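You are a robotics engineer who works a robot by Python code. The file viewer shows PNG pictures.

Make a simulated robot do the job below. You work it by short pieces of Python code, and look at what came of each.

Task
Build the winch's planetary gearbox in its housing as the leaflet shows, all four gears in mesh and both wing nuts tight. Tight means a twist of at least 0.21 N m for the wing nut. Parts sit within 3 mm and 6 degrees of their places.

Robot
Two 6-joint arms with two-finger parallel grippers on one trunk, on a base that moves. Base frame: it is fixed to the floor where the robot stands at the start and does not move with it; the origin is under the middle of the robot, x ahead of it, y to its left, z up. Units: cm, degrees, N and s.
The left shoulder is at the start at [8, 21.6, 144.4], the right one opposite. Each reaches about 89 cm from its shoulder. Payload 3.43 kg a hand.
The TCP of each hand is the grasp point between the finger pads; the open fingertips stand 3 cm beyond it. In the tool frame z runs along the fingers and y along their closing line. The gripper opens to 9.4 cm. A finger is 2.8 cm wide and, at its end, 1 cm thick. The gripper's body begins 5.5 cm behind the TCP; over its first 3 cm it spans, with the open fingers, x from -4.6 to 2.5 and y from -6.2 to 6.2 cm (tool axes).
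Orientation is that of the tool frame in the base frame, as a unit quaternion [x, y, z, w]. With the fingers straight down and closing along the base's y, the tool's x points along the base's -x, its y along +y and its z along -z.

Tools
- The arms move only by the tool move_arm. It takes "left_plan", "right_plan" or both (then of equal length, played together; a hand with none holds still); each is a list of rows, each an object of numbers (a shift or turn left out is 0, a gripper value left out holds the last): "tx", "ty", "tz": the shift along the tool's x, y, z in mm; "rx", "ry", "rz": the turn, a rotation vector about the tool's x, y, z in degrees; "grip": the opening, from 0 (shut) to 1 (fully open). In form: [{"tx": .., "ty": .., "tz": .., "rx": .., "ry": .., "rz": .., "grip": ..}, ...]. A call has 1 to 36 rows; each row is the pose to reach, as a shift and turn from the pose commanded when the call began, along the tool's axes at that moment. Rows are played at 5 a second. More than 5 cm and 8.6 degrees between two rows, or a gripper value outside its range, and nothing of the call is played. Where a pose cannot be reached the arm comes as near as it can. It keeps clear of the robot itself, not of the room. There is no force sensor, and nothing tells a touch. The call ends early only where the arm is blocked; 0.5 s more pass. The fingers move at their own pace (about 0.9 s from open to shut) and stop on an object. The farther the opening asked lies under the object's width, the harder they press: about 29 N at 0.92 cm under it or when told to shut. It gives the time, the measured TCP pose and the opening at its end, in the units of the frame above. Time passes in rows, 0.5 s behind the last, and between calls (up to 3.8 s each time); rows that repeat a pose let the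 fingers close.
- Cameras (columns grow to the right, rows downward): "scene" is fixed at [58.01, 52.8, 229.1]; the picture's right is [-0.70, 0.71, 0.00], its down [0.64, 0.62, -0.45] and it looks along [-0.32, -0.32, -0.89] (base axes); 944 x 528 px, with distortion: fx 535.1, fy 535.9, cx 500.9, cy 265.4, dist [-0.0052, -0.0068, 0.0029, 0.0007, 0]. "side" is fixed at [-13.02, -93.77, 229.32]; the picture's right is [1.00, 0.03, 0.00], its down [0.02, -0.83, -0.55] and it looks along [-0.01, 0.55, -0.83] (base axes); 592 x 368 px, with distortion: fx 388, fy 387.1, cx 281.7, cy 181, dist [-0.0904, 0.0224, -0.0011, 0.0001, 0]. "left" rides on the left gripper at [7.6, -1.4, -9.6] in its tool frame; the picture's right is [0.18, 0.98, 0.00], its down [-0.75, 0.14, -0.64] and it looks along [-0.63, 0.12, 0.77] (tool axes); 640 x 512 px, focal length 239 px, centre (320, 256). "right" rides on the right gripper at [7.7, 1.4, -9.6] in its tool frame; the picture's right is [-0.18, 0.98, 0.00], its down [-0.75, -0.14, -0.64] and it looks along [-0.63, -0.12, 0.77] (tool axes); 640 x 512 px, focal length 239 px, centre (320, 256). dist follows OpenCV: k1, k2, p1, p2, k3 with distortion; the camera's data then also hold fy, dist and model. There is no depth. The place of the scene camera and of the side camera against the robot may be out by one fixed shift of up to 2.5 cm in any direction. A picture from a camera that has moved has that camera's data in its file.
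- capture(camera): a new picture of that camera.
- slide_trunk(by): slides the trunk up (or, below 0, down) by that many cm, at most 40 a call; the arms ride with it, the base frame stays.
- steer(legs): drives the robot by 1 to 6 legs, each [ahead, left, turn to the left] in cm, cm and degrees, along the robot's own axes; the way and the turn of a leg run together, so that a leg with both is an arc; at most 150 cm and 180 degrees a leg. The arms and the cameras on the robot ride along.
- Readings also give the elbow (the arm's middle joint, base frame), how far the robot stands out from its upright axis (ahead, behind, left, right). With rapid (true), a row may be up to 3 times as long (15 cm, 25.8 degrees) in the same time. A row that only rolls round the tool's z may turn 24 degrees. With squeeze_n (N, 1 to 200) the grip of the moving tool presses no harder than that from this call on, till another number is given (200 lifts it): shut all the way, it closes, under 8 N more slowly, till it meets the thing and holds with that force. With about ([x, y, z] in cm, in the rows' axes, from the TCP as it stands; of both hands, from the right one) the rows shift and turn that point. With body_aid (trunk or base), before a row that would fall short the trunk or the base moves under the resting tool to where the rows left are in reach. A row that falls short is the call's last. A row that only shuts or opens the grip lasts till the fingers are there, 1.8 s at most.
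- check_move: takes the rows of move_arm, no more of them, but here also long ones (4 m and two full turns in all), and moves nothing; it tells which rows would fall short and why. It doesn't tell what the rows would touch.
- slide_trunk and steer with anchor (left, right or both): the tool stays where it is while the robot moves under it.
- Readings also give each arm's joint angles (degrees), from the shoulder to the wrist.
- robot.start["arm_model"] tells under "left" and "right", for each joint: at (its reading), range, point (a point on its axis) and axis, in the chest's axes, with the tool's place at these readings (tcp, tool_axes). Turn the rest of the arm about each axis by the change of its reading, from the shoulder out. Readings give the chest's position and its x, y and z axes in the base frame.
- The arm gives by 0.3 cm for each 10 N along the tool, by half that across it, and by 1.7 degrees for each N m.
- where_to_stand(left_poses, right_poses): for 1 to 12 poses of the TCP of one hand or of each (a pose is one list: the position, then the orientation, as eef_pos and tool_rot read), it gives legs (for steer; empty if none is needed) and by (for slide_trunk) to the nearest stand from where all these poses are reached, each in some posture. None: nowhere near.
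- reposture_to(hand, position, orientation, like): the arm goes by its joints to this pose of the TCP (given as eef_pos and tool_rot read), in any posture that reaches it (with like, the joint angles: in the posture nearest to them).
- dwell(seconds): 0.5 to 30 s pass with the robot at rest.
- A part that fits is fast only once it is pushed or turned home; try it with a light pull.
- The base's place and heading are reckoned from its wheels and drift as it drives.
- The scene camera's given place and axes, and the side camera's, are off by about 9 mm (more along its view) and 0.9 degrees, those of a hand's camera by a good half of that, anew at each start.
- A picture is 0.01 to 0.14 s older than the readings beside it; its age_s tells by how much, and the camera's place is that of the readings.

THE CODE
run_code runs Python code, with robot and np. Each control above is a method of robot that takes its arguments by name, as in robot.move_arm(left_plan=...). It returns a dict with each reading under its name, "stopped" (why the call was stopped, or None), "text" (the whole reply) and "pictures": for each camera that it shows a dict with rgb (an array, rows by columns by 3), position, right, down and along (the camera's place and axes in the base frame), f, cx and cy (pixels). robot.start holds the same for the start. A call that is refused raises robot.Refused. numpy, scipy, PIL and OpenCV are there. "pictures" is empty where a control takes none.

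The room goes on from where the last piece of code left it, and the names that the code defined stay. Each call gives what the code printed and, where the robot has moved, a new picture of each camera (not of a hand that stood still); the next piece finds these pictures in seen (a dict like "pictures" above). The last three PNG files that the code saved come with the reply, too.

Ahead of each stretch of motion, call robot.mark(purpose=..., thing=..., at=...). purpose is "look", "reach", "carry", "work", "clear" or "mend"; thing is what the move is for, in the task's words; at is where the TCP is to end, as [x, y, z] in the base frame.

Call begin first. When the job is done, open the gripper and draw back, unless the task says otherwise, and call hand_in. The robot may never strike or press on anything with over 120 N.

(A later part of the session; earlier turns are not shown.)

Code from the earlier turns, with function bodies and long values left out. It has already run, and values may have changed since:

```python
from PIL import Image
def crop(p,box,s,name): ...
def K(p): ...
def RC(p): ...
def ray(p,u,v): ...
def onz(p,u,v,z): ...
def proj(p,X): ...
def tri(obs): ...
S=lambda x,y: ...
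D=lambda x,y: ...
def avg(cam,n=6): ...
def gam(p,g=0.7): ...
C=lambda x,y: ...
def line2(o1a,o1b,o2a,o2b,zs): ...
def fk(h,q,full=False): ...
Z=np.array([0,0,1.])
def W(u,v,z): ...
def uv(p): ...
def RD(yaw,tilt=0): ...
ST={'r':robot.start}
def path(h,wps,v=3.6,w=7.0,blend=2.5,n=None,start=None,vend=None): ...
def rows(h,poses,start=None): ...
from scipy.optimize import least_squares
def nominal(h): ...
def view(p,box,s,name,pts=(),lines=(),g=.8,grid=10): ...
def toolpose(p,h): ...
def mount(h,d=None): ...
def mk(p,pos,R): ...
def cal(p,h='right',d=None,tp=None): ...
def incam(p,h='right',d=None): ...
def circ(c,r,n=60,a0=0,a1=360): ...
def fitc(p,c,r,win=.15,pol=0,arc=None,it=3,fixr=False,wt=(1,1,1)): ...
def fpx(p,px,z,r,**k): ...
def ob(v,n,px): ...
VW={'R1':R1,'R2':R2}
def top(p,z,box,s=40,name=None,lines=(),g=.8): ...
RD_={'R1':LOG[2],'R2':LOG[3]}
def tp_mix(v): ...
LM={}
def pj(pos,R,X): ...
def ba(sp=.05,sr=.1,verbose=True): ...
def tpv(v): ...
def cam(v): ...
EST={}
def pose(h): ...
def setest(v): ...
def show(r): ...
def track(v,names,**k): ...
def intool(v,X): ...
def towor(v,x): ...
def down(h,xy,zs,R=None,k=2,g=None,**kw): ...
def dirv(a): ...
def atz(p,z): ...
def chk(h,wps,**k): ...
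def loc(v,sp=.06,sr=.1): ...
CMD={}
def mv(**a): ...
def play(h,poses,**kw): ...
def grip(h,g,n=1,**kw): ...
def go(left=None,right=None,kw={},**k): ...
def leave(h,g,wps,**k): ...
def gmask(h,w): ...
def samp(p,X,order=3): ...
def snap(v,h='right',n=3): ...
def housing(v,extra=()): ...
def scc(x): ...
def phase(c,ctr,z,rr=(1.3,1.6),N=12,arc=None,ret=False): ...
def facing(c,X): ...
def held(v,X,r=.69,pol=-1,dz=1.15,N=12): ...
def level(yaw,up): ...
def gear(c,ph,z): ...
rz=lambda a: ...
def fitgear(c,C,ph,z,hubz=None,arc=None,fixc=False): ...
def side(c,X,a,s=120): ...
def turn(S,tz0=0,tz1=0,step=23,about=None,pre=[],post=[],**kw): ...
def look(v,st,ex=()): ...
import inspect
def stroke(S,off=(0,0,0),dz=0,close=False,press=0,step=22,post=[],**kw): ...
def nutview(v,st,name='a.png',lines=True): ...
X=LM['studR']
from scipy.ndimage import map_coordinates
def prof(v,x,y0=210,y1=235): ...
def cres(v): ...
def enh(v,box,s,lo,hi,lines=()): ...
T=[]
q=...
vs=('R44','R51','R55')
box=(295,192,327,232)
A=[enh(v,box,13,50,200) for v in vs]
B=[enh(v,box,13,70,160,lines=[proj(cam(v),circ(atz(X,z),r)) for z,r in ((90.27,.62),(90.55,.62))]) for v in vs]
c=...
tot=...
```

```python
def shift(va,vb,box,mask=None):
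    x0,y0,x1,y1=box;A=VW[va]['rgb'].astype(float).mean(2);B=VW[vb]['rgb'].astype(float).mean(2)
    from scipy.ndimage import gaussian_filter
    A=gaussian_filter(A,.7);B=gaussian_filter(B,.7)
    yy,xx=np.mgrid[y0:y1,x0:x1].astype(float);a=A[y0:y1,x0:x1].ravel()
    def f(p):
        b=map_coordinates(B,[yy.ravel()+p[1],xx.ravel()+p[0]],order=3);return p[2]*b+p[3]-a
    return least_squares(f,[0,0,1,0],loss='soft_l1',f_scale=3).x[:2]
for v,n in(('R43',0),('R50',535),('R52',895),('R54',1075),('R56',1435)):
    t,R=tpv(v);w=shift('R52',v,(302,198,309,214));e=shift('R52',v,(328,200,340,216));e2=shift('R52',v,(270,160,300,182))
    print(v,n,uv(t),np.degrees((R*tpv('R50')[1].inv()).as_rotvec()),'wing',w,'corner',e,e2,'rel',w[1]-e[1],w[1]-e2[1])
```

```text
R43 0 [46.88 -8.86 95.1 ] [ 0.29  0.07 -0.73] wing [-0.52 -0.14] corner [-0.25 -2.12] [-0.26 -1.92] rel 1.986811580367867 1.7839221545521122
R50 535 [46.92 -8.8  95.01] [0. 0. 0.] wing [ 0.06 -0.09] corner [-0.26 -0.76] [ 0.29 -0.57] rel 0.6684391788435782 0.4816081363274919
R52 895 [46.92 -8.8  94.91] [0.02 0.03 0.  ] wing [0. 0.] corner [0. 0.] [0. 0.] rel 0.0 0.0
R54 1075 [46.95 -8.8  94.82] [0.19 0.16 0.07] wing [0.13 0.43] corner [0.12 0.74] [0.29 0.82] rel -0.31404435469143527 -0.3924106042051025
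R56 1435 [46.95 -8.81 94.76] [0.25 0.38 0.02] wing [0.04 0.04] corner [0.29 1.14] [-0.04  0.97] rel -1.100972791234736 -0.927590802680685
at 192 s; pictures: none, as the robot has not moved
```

```python
turn(-180,pre=[{'grip':.39}])
look('R57','studR')
vs=('R49','R53','R57')
box=(295,192,327,232)
A=[enh(v,box,13,0,255) for v in vs]
B=[enh(v,box,13,20,130,lines=[proj(cam(v),circ(atz(X,z),r)) for z,r in ((90.27,.62),)]) for v in vs]
Image.fromarray(np.vstack([np.hstack(A),np.hstack(B)])).save('a.png')
for v in vs:print(v,cres(v))
```

```text
meas-cmd right [-0.1  -0.01  0.  ] [0.24 0.02 0.16]
t 194.6 None right uvz [46.8  -8.88 94.72] yaw 67.0 tilt [0.2 0.1] grip 3.62 [-16.0, -19.4, 0.0, 120.2, -0.1, -100.6, -12.7] chest z 148.33
  bolt1 d [-0.03 -0.04] r 0.620 mad 0.020 n 90 
  bolt2 d [0. 0.] r 0.640 mad nan n 0 REJ
  bolt3 d [ 0.   -0.11] r 0.638 mad 0.019 n 89 
  bolt4 d [0. 0.] r 0.640 mad nan n 0 REJ
loc R57 [0.01 0.04 0.04 0.04 0.02 0.05] rms px 0.08
tcp [46.82 -8.85 94.75] stud in tool [-0.06 -0.09  3.41]
R49 (array([221.61, 226.16]), array([4.55]), np.float64(41.971158324127146), np.float64(246.54668476017022))
R53 (array([221.59, 224.99, 228.54]), array([3.4 , 3.55]), np.float64(51.42558216652238), np.float64(233.895428018108))
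R57 (array([224.6, 226.6, 230.5]), array([2. , 3.9]), np.float64(46.598680117177146), np.float64(223.00936410262528))
at 195 s; pictures: scene, right, side, a.png
```

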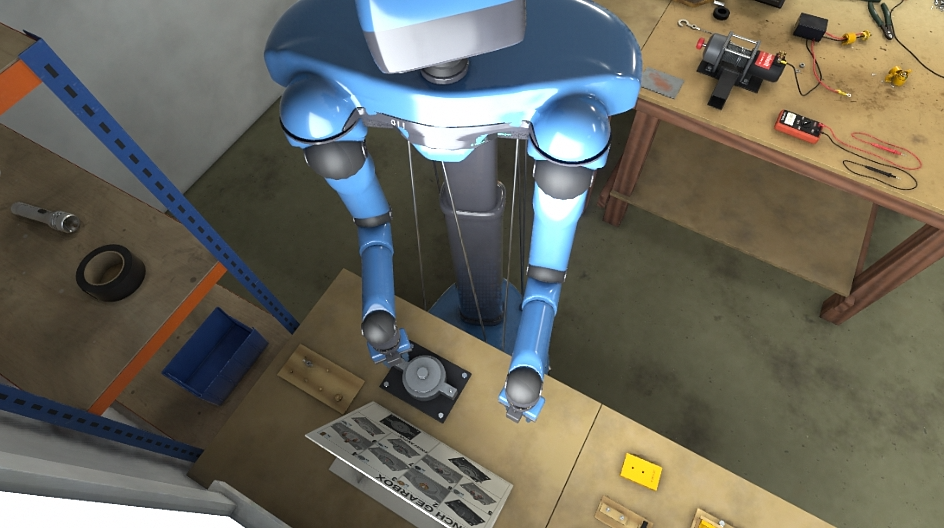

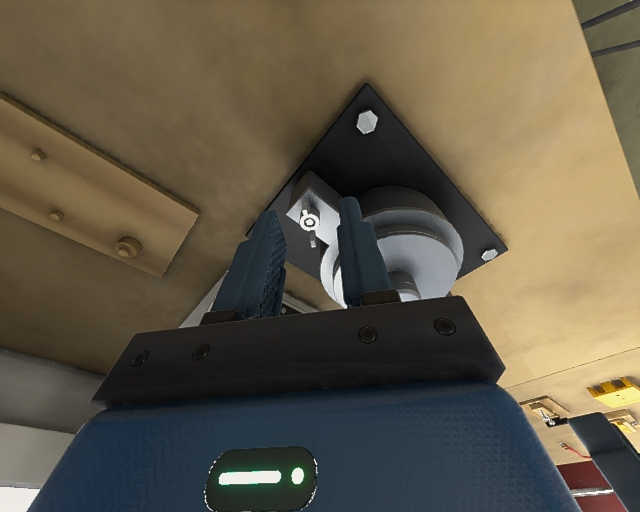

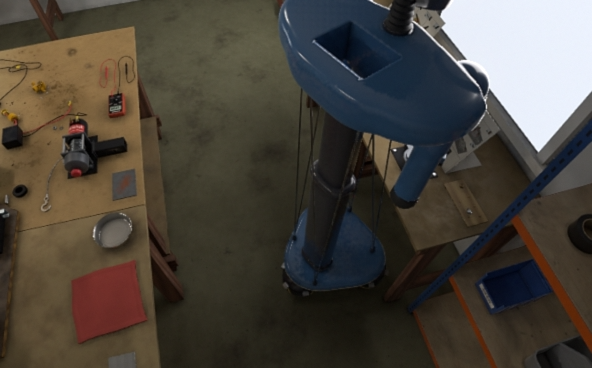

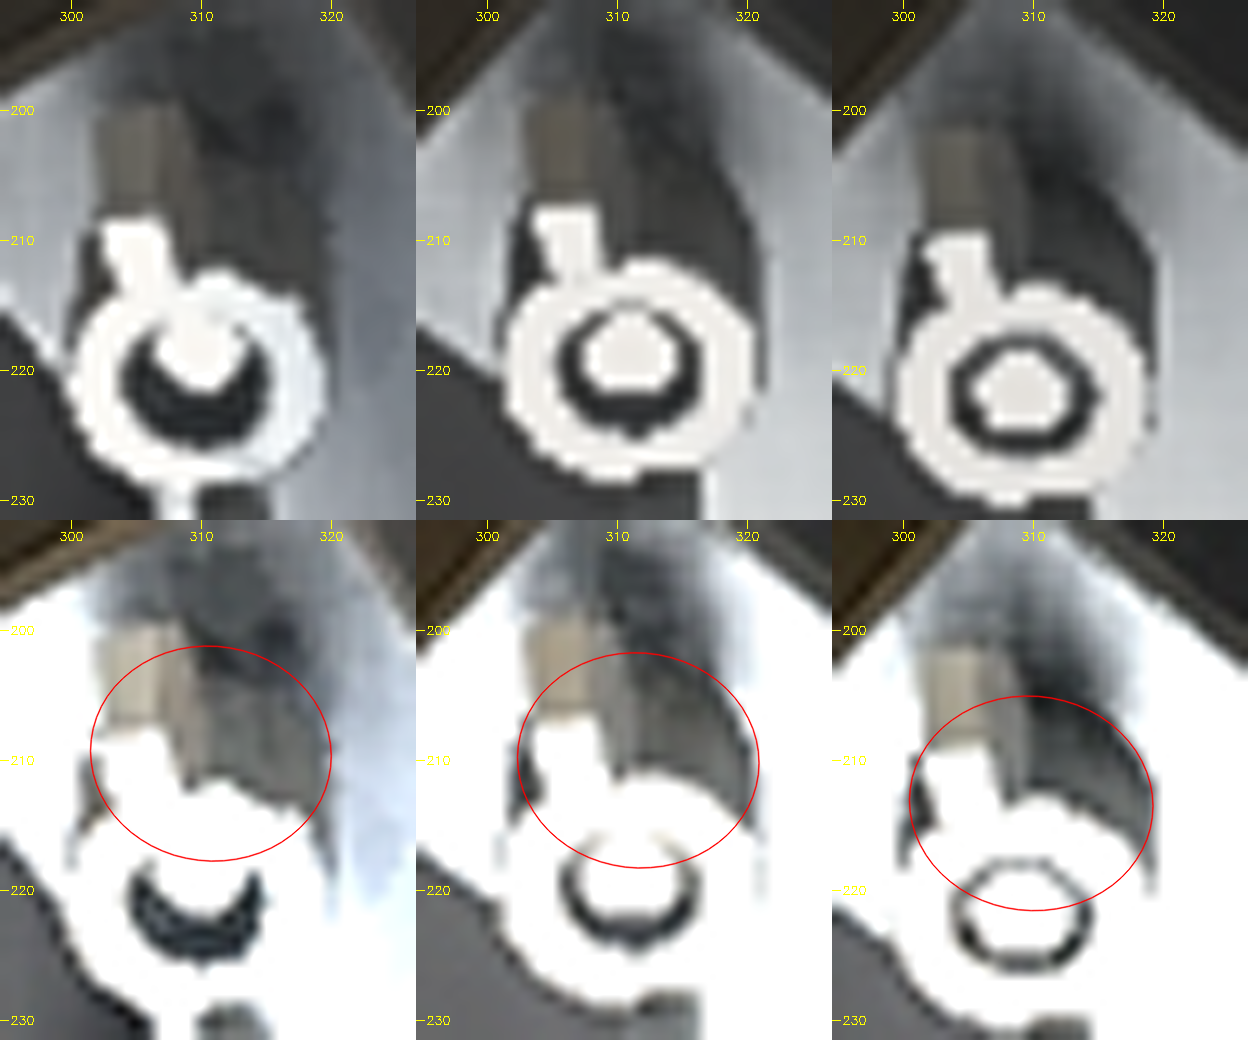

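```python
robot.mark(purpose='work',thing='wing nut',at=[round(float(x),1) for x in atz(LM['studR'],94.7)])
tot=60
stroke(60,off=(-.5,-.8,.3),dz=.15,close=True)
for i in range(2):
    if ST['r']['right_grip_width']>.36: break
    stroke(60,dz=.15);tot+=60
print(tot)
look('R58','studR');nutview('R58','studR')
```

```text
meas-cmd right [ 0.08  0.08 -0.02] [-0.11  0.2   0.16]
t 197.8 None right uvz [47.08 -8.8  94.65] yaw 7.0 tilt [ 0.  -0.2] grip 0.22 [-15.8, -19.1, 0.0, 119.8, -0.2, -100.8, 47.2] chest z 148.32
   meas-cmd right [-0.14  0.02 -0.05] [ 0.07 -0.14  0.55]
t 199.0 None right uvz [46.85 -8.87 94.61] yaw -52.6 tilt [ 0.4 -0. ] grip 0.23 [-15.9, -19.4, 0.0, 120.0, -0.2, -100.4, 106.9] chest z 148.3
   meas-cmd right [-0.23  0.11 -0.01] [0.02 0.15 1.65]
t 200.2 None right uvz [46.77 -8.77 94.63] yaw -111.5 tilt [ 0.1 -0.1] grip 1.1 [-15.8, -19.3, 0.0, 119.9, -0.1, -100.7, 165.8] chest z 148.36
180
  bolt1 d [0. 0.] r 0.640 mad nan n 0 REJ
  bolt2 d [-0.1   0.02] r 0.629 mad 0.017 n 90 
  bolt3 d [-0.11  0.  ] r 0.632 mad 0.021 n 90 
  bolt4 d [0. 0.] r 0.640 mad nan n 0 REJ
loc R58 [ 0.09  0.02  0.01  0.01 -0.03 -0.04] rms px 0.03
tcp [46.94 -8.8  94.67] stud in tool [-0.04  0.02  3.33]
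at 200 s; pictures: scene, right, side, a.png
```

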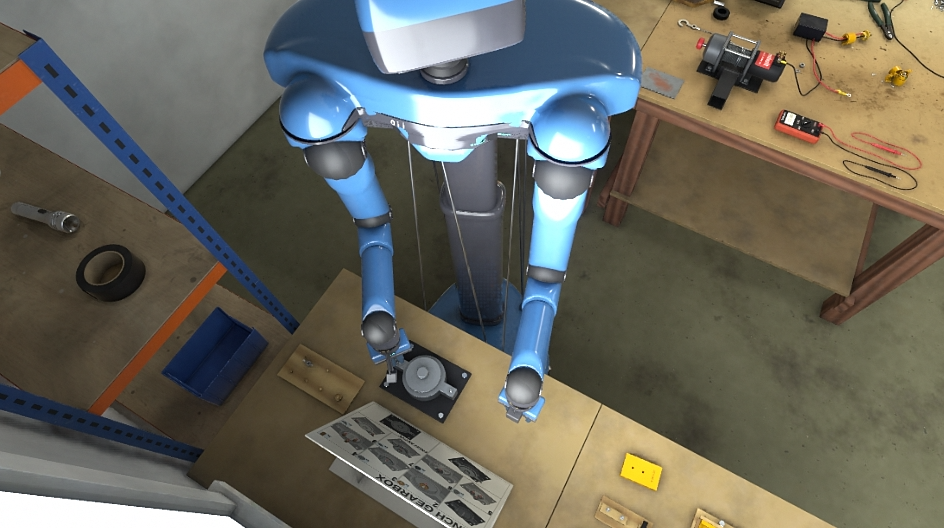

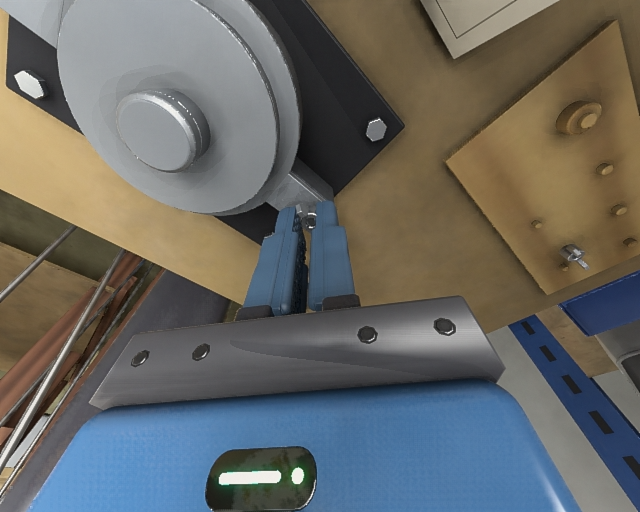

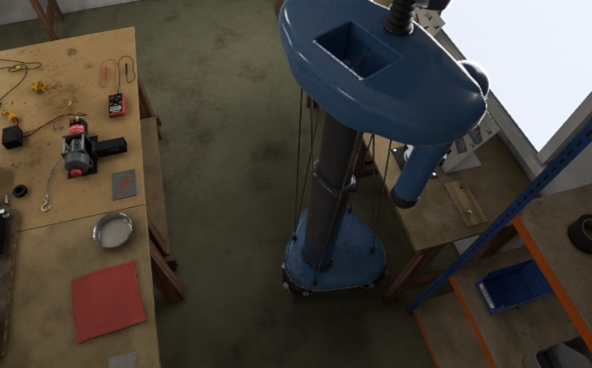

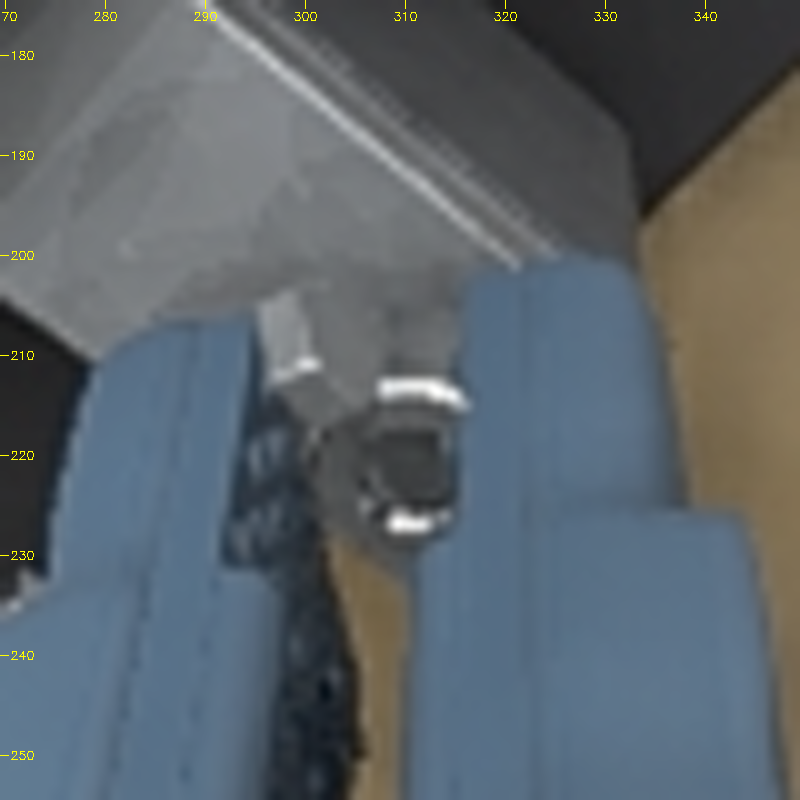

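```python
for v in('R38','R39','R40','R41','R42'):
    t,R=tpv(v);print(v,uv(t),RD_[v]['t'],RD_[v]['right_grip_width'],RD_[v]['right_joint angles'], intool(v,LM['nutA']) if 'nutA' in LM else None)
print({k:np.round(uv(x),2).tolist() for k,x in LM.items()})
ims=[view(VW[v],(285,175,335,250),7,None,g=.7) for v in('R39','R40','R41','R42')]
Image.fromarray(np.hstack(ims)).save('a.png')
```

```text
R38 [ 58.84 -25.08  93.02] 118.6 1.9 [25.7, -8.3, 0.0, 107.7, -0.2, -99.5, -87.3] [ 0.01 -0.18  5.49]
R39 [ 59.01 -25.01  90.77] 128.5 0.23 [25.6, -8.0, 0.0, 103.5, 0.0, -95.6, -87.3] [ 0.1  -0.01  3.24]
R40 [46.88 -8.95 96.17] 132.9 0.23 [-15.7, -19.4, 0.0, 122.6, 0.0, -103.1, -166.9] [ 4.12 19.78  8.64]
R41 [46.91 -8.82 95.43] 134.4 0.23 [-15.8, -19.4, 0.0, 121.2, 0.0, -101.7, -166.7] [ 4.09 19.87  7.91]
R42 [46.88 -8.86 95.1 ] 138.1 0.23 [-15.9, -19.3, 0.0, 120.7, -0.3, -101.4, 168.3] [-4.7  19.69  7.66]
{'washer': [61.92, -18.15, 87.84], 'b1': [58.46, -21.53, 88.84], 'b2': [62.09, -21.57, 88.84], 'g2': [71.65, -22.31, 88.4], 'bolt1': [40.93, -9.15, 86.94], 'bolt2': [52.94, -9.14, 86.94], 'studR': [46.93, -8.85, 91.34], 'nutA': [59.01, -25.11, 87.53], 'ring': [46.93, -0.65, 89.76], 'shaft': [46.93, -0.65, 92.55], 'sun': [83.51, -15.57, 88.4], 'b1old': [57.33, -18.67, 88.84], 'bolt3': [40.93, 7.84, 86.94], 'car': [43.4, -25.38, 86.4], 'b3': [61.64, -30.68, 88.84], 'nutB': [58.42, -30.57, 87.53], 'g1': [41.39, 13.84, 88.4], 'bolt4': [52.94, 7.86, 86.94], 'g3': [84.99, -36.06, 88.4], 'holeR': [49.98, 21.65, 86.36], 'studL': [46.93, 7.55, 91.34], 'holeL': [47.45, 37.85, 86.36], 'knob': [48.87, 29.79, 89.5]}
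at 200 s; pictures: a.png
```

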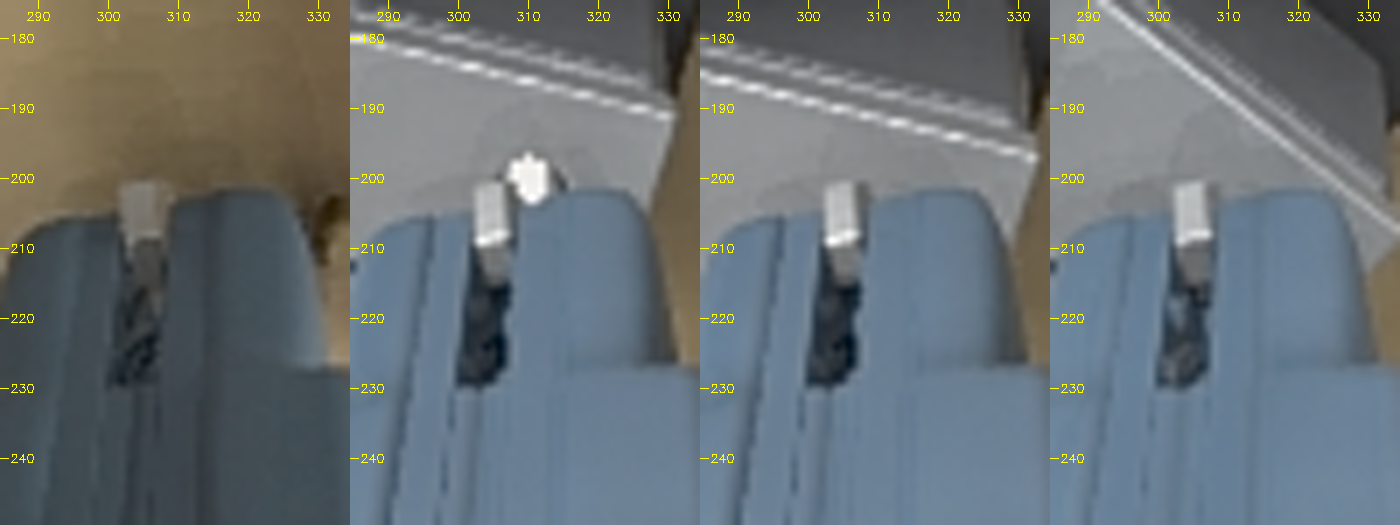

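```python
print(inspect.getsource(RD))
CMD.pop('right',None)
p,R=pose('right')
hv=atz(LM['nutB'],93)
wps=[(atz(p,96.4),R),(W(49.5,-14,97.5),RD(-45,0)),(W(54.5,-23.5,97),RD(35,0)),(hv,RD(106.5,0))]
P=path('right',[(w[0],w[1],None) for w in wps],w=7.9)
print(len(P))
robot.mark(purpose='reach',thing='wing nut',at=[round(float(x),1) for x in atz(hv,90.8)])
leave('right',.2,wps,w=7.9)
snap('R59');c=cam('R59');t,R=tpv('R59');print(uv(t))
q=proj(c,np.array([LM['nutB']]))[0];print(q)
view(VW['R59'],(275,170,345,240),12,'a.png',lines=[proj(c,circ(atz(LM['nutB'],z),r)) for z,r in((87.38,.34),(87.53,.34))])
```

```text
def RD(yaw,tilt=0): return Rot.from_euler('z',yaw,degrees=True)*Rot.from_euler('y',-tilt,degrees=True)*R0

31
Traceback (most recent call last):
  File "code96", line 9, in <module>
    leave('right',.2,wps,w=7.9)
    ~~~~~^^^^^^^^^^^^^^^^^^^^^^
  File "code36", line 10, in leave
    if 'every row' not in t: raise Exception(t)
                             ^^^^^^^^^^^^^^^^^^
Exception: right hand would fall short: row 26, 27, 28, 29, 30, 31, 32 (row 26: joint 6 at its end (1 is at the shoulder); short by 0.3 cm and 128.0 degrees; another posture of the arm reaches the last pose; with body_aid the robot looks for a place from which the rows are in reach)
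at 200 s; pictures: scene, side
```

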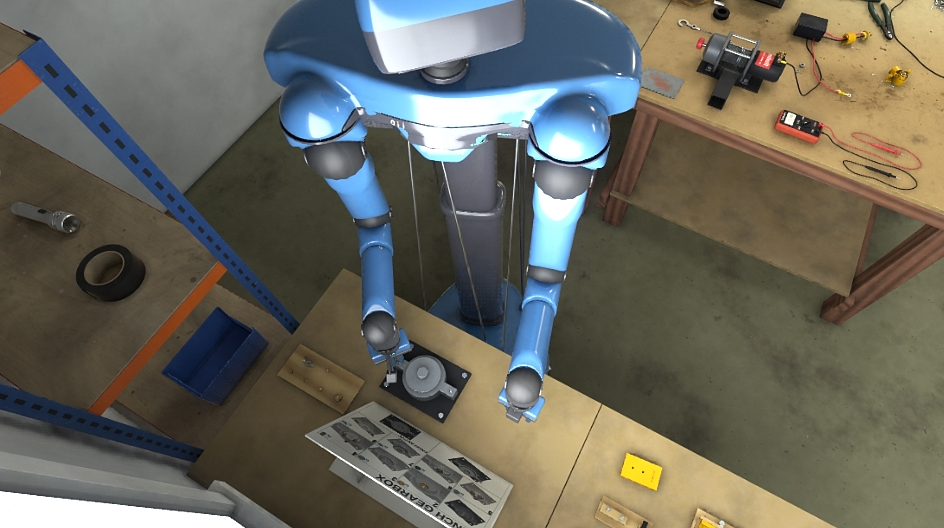

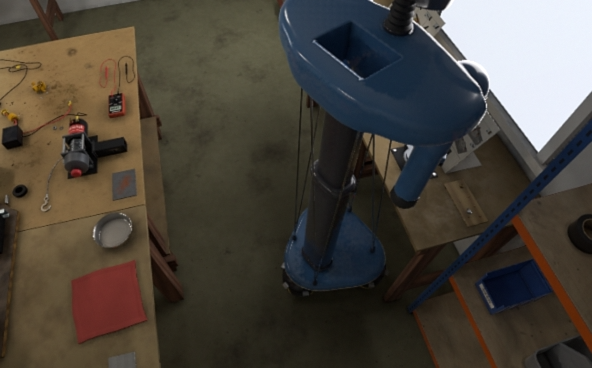

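```python
_rows0=rows
def rows(h,poses):
    rw=_rows0(h,poses);prev=np.zeros(3)
    for r_ in rw:
        x=np.array([r_.get(k,0) for k in('rx','ry','rz')],float);m=np.linalg.norm(x)
        if m>1e-6:
            y=x*(m-360)/m
            if np.linalg.norm(y-prev)<np.linalg.norm(x-prev):
                x=y;r_['rx'],r_['ry'],r_['rz']=[round(float(a),3) for a in x]
        prev=x
    return rw
rw=rows('right',P);print([r_['rz'] for r_ in rw]);print(rw[-1])
print(robot.check_move(right_plan=rw)['text'])
```

```text
[0.0, -4.577, -12.244, -19.912, -27.579, -35.247, -42.914, -50.582, -58.249, -65.917, -73.584, -81.252, -88.919, -96.587, -104.255, -111.922, -119.59, -127.257, -134.925, -142.592, -150.26, -157.927, -165.595, -173.262, -180.93, -188.598, -196.265, -203.933, -211.6, -216.319, -218.088]
{'tx': -102.832, 'ty': 223.532, 'tz': 17.279, 'rx': -0.218, 'ry': 0.143, 'rz': -218.088}
every row is in reach
at 200 s; pictures: scene, side
```

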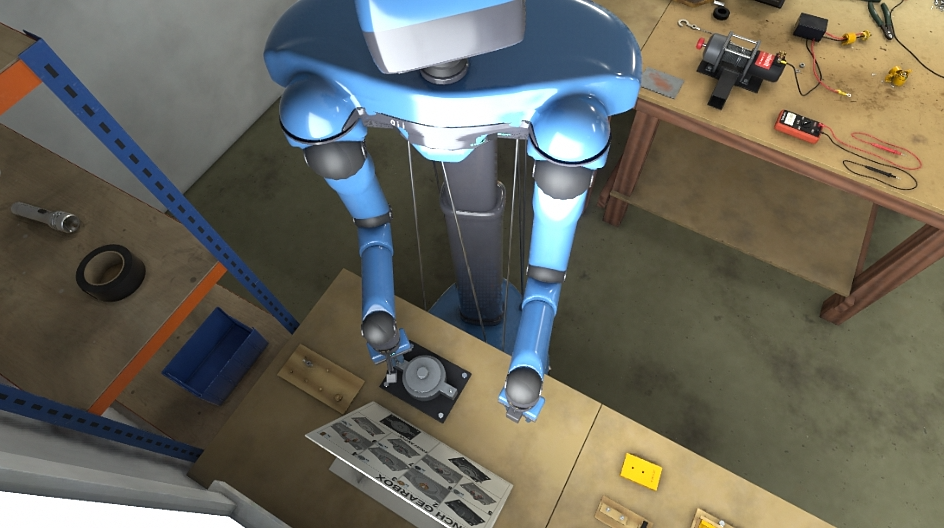

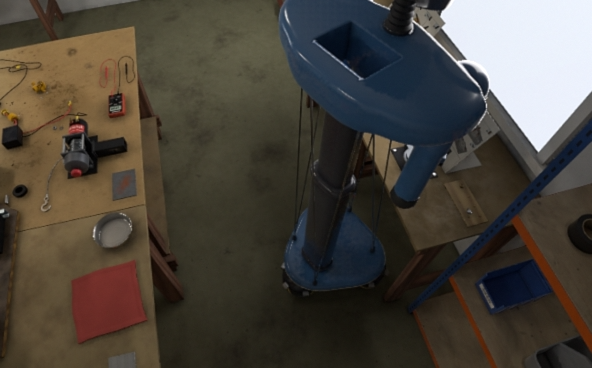

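```python
p,R=pose('right');Rc=rz(-1.65)*R
EST['right']=(ST['r'],(p,Rc));CMD.pop('right',None)
wps=[(atz(p,96.4),Rc),(W(49.5,-14,97.5),RD(-45,0)),(W(54.5,-23.5,97),RD(35,0)),(hv,RD(106.5,0))]
robot.mark(purpose='reach',thing='wing nut',at=[round(float(x),1) for x in atz(hv,90.8)])
leave('right',.2,wps,w=7.9)
snap('R59');c=cam('R59');t,R=tpv('R59');print(uv(t))
q=proj(c,np.array([LM['nutB']]))[0];print(q)
view(VW['R59'],(275,170,345,240),12,'a.png',lines=[proj(c,circ(atz(LM['nutB'],z),r)) for z,r in((87.38,.34),(87.53,.34))])
```

```text
meas-cmd right [0.05 0.08 0.06] [ 0.02 -0.16  0.08]
t 208.3 None right uvz [ 58.47 -30.5   93.06] yaw 106.6 tilt [0.2 0. ] grip 1.86 [35.9, -7.7, 0.0, 107.2, 0.0, -99.5, -104.1] chest z 148.37
[ 58.52 -30.48  93.15]
[312.77 203.05]
at 208 s; pictures: scene, right, side, a.png
```

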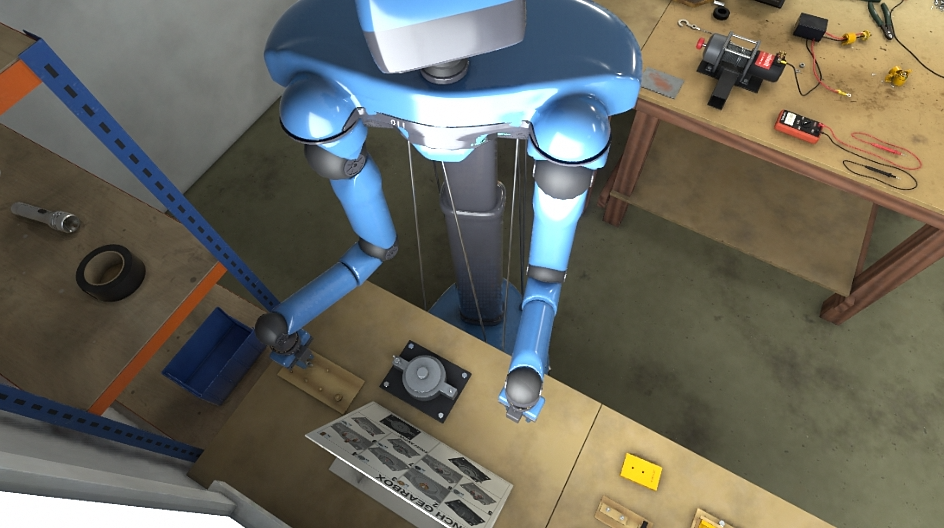

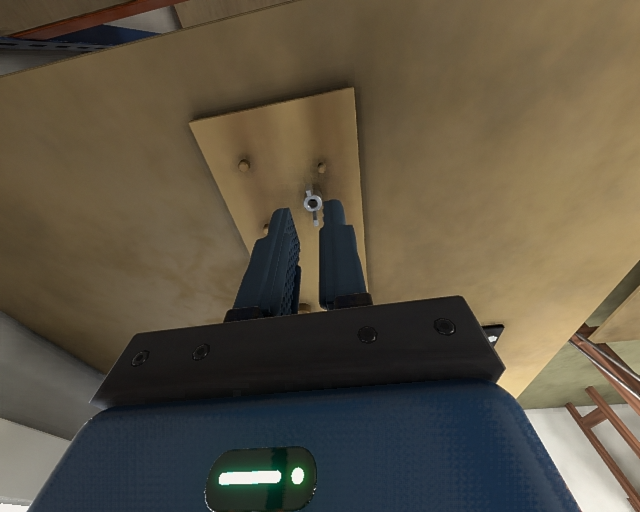

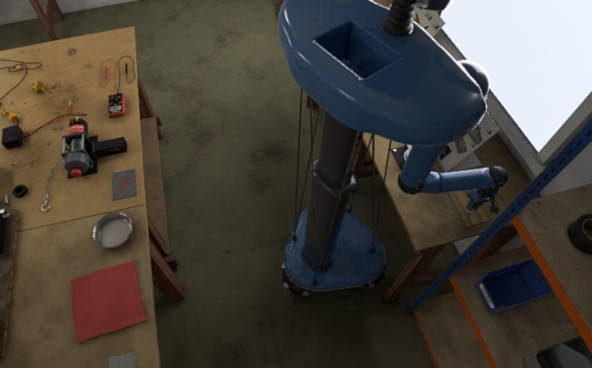

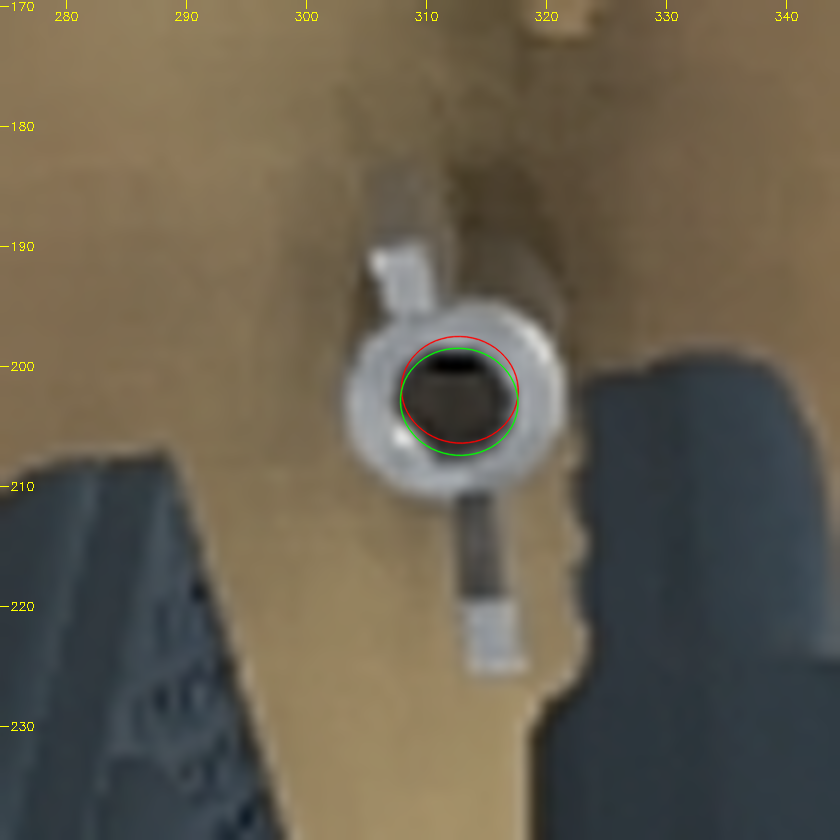

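```python
c=cam('R59')
f=fitc(c,atz(LM['nutB'],87.5),.34,win=.1,pol=-1);print(f['px'],f['r'],f['mad'])
f2=fitc(c,atz(LM['nutB'],87.5),.62,win=.1,pol=1,arc=[(0,80),(130,260),(310,360)]);print(f2['px'],f2['r'],f2['mad'])
px=(f['px']+f2['px'])/2
for z in(87.38,87.45,87.53): N=onz(c,*px,z);print(z,uv(N),intool('R59',N))
a=onz(c,307.7,189.7,88.2);b=onz(c,315.3,219.5,88.2);print(intool('R59',a),intool('R59',b),np.degrees(np.arctan2(*(intool('R59',a)-intool('R59',b))[1::-1])))
N=onz(c,*px,87.42);n=intool('R59',N);print(n)
d=(n-np.array([0,0,3.38]))*10
robot.mark(purpose='reach',thing='wing nut',at=[round(float(x),1) for x in atz(N,90.8)])
b_={'tx':round(d[0],2),'ty':round(d[1],2)}
rw=[{**b_,'tz':round(d[2]*k,2)} for k in(.3,.72,.94,1)]+[{**b_,'tz':round(d[2],2),'grip':0}]
print(rw)
mv(right_plan=rw,squeeze_n=22)
snap('R60');t,R=tpv('R60');print(uv(t),intool('R60',N))
ims=[view(VW[v],(285,185,335,245),10,None,g=.6) for v in('R39','R60')]
Image.fromarray(np.hstack(ims)).save('a.png')
```

```text
[312.34 203.22] 0.3489158645284583 0.011182327280752913
[312.91 203.28] 0.6571747948751332 0.007246238181179421
87.38 [ 58.45 -30.48  87.38] [-0.    0.09  5.77]
87.45 [ 58.44 -30.52  87.45] [0.03 0.1  5.7 ]
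87.53 [ 58.43 -30.56  87.53] [0.07 0.11 5.62]
[1.4  0.07 4.95] [-0.85  0.12  4.95] -1.230344357583791
[0.02 0.09 5.73]
[{'tx': np.float64(0.17), 'ty': np.float64(0.92), 'tz': np.float64(7.05)}, {'tx': np.float64(0.17), 'ty': np.float64(0.92), 'tz': np.float64(16.93)}, {'tx': np.float64(0.17), 'ty': np.float64(0.92), 'tz': np.float64(22.1)}, {'tx': np.float64(0.17), 'ty': np.float64(0.92), 'tz': np.float64(23.51)}, {'tx': np.float64(0.17), 'ty': np.float64(0.92), 'tz': np.float64(23.51), 'grip': 0}]
   meas-cmd right [ 0.19 -0.05  0.13] [ 0.   -0.    0.01]
t 210.5 None right uvz [ 58.51 -30.64  90.78] yaw 106.5 tilt [ 0. -0.] grip 0.22 [36.2, -7.7, 0.0, 103.1, -0.1, -95.3, -104.3] chest z 148.44
[ 58.51 -30.67  90.79] [-0.17  0.06  3.37]
at 211 s; pictures: scene, right, side, a.png
```

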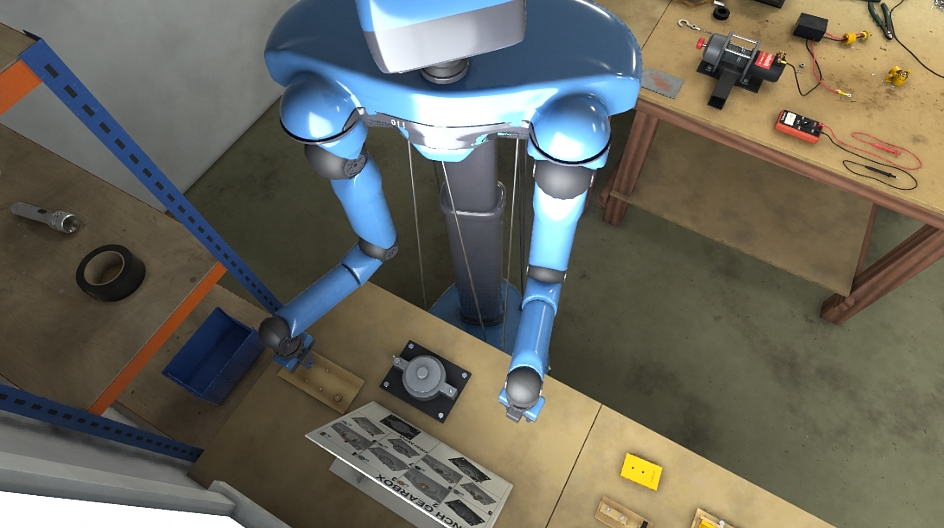

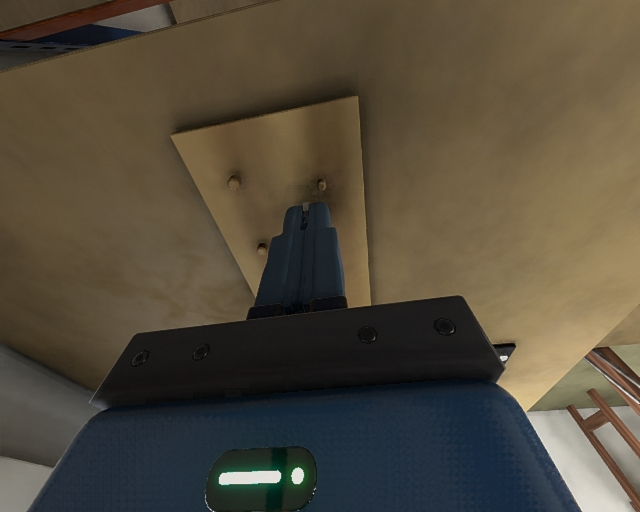

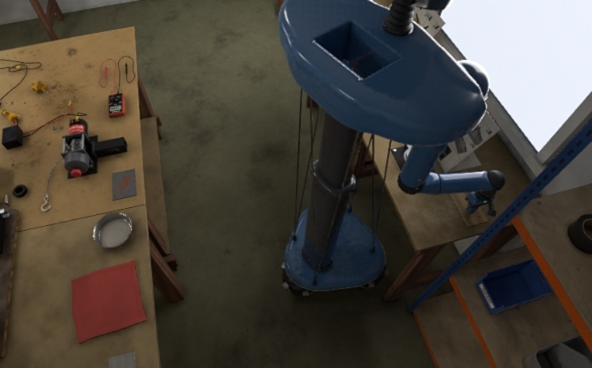

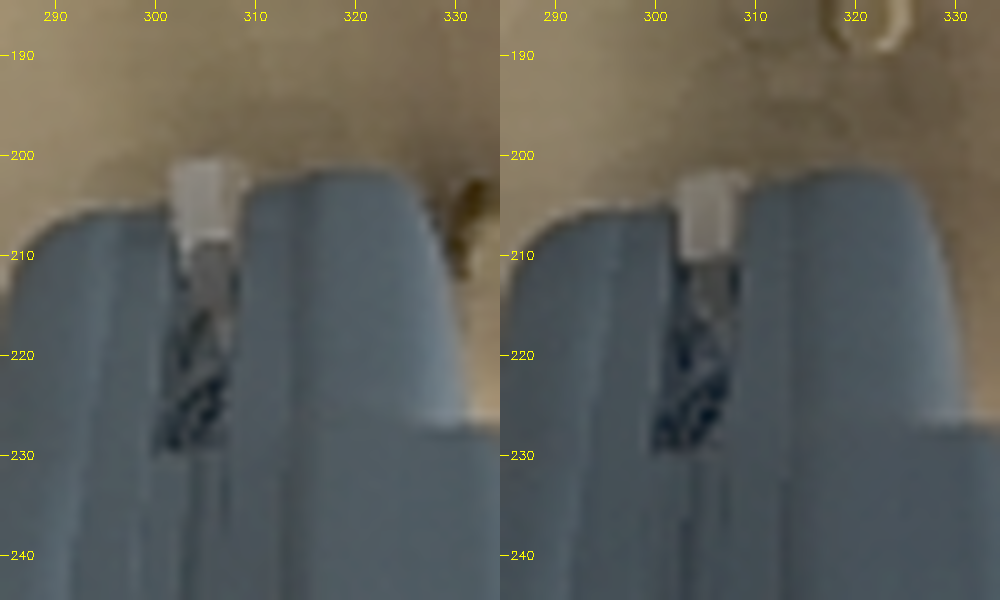

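```python
print(shift('R39','R60',(302,198,309,214)))
nT=np.array([-.07,0,3.38]);nB=np.array([-.07,0,4.40])
CMD.pop('right',None)
p,R=pose('right')
for yw in(235,240,245):
    Rg=RD(yw,0);tg=LM['studL']+.55*Z-Rg.apply(nB)
    wps=[(atz(p,95.5),R),(W(54.5,-17,99),RD(160,0)),(W(50.5,-2,99),RD(210,0)),(atz(tg,98.3),Rg),(tg,Rg)]
    P=path('right',wps,w=7.5);rw=rows('right',P)
    ex=[(tg-1.2*Z,Rg,None)]+[(tg-1.2*Z,RD(yw-a,0),None) for a in(60,120,180,240,300,332)]
    rw2=rows('right',P[::2]+[P[-1]]+ex)
    print(yw,len(rw),uv(tg),robot.check_move(right_plan=rw)['text'],'|',robot.check_move(right_plan=rw2)['text'])
print(ST['r']['text'])
```

```text
[0.41 1.1 ]
235 21 [46.99  7.6  96.29] every row is in reach | every row is in reach
240 22 [46.98  7.6  96.29] every row is in reach | every row is in reach
245 23 [46.98  7.61 96.29] every row is in reach | every row is in reach
t: 210.5
left_eef_pos: [35.34, 37.13, 99.55]
left_tool_rot: [-0.138, 0.99, 0.002, 0.001]
left_grip_width: 4.26
left_joint angles: [-6.0, -1.9, 0.0, 112.8, 0.0, -110.8, -16.6]
left_elbow: [9.04, 20.8, 111.95]
right_eef_pos: [64.67, -13.44, 90.78]
right_tool_rot: [0.801, -0.598, 0.0, 0.0]
right_grip_width: 0.22
right_joint angles: [36.2, -7.7, 0.0, 103.1, -0.1, -95.3, -104.3]
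right_elbow: [32.73, -14.51, 112.12]
right joints allow a turn about the tool's z of: [270.0, -60.0]
trunk travel left (down, up): [-81.5, 2.5]
robot x, y, heading: [14.01, -2.89, 38.3]
stands out: [46.2, 37.8, 35.0, 49.0]
chest position: [14.11, -2.72, 148.44]
chest axes: [[0.7837, 0.6211, 0.0], [-0.6211, 0.7837, -0.0001], [0.0, 0.0, 1.0]]
at 211 s; pictures: scene, side
```

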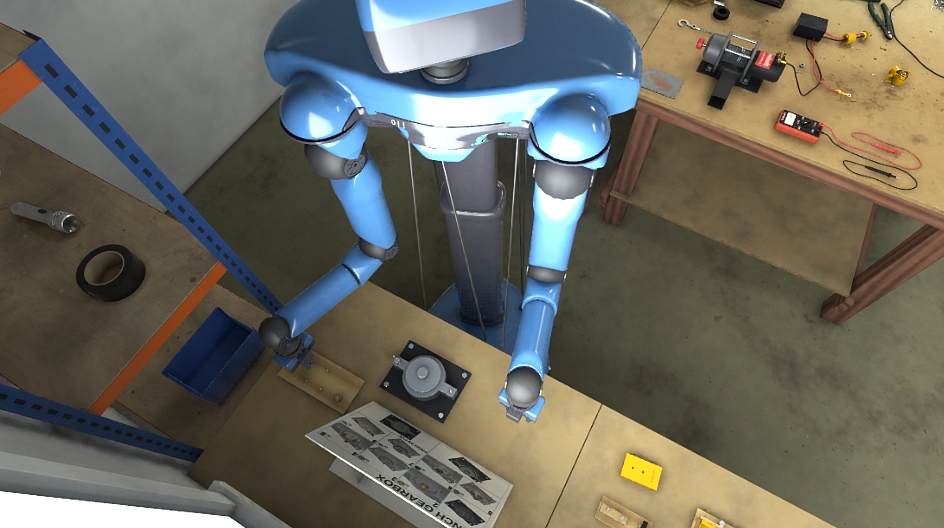

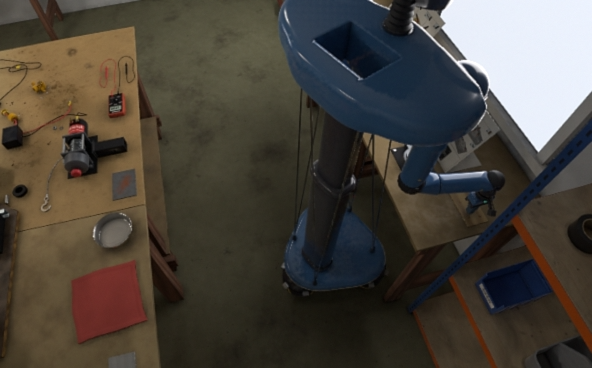

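```python
Rg=RD(243,0);tg=LM['studL']+.55*Z-Rg.apply(nB)
wps=[(atz(p,95.5),R),(W(54.5,-17,99),RD(160,0)),(W(50.5,-2,99),RD(212,0)),(atz(tg,98.3),Rg),(tg,Rg)]
robot.mark(purpose='carry',thing='wing nut',at=[round(float(x),1) for x in atz(tg,95.1)])
go(right=wps,w=7.5)
look('R61','studL')
snap('L12','left');track('L12',['bolt3','bolt4'],win=.2);loc('L12')
t,R=tpv('R61')
NB=towor('R61',nB);NT=towor('R61',nT);print('nut bottom',uv(NB),'stud',uv(LM['studL']))
cl=cam('L12')
view(VW['L12'],(0,140,110,230),10,'a.png',lines=[proj(cl,circ(NB,.62)),proj(cl,circ(NT,.62)),proj(cl,circ(LM['studL'],.25))])
view(VW['R61'],(280,180,340,245),12,'b.png',lines=[proj(cam('R61'),circ(LM['studL'],.25))])
view(VW['L12'],(0,140,110,230),10,'c.png')
print(shift('R60','R61',(302,198,309,214)),shift('R43','R61',(302,198,309,214)))
```

```text
meas-cmd right [-0.1   0.05 -0.24] [-0.39 -0.24 -0.17]
t 215.5 None right uvz [46.88  7.65 96.05] yaw -117.2 tilt [ 0.2 -0.4] grip 0.21 [-37.2, 1.3, 0.0, 103.3, -0.3, -104.8, -167.4] chest z 148.44
  bolt1 d [  584.82 -1232.2 ] r 1364.442 mad nan n 0 REJ
  bolt2 d [-0.02 -0.02] r 0.660 mad 0.019 n 90 
  bolt3 d [ 0.02 -0.08] r 0.681 mad 0.018 n 39 REJ
  bolt4 d [-0.01 -0.04] r 0.630 mad 0.018 n 90 
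loc R61 [ 0.    0.04  0.01  0.   -0.01  0.02] rms px 0.04
tcp [46.84  7.79 96.11] stud in tool [-0.09  0.2   4.77]
  bolt3 d [-0.01  0.01] r 0.635 mad 0.022 n 90 
  bolt4 d [ 0.05 -0.06] r 0.632 mad 0.023 n 90 
loc L12 [ 0.   -0.01 -0.02 -0.    0.07  0.06] rms px 0.17
nut bottom [46.8   7.71 91.71] stud [46.93  7.55 91.34]
[0.04 0.62] [0.55 1.41]
at 215 s; pictures: scene, right, side, a.png, b.png, c.png
```

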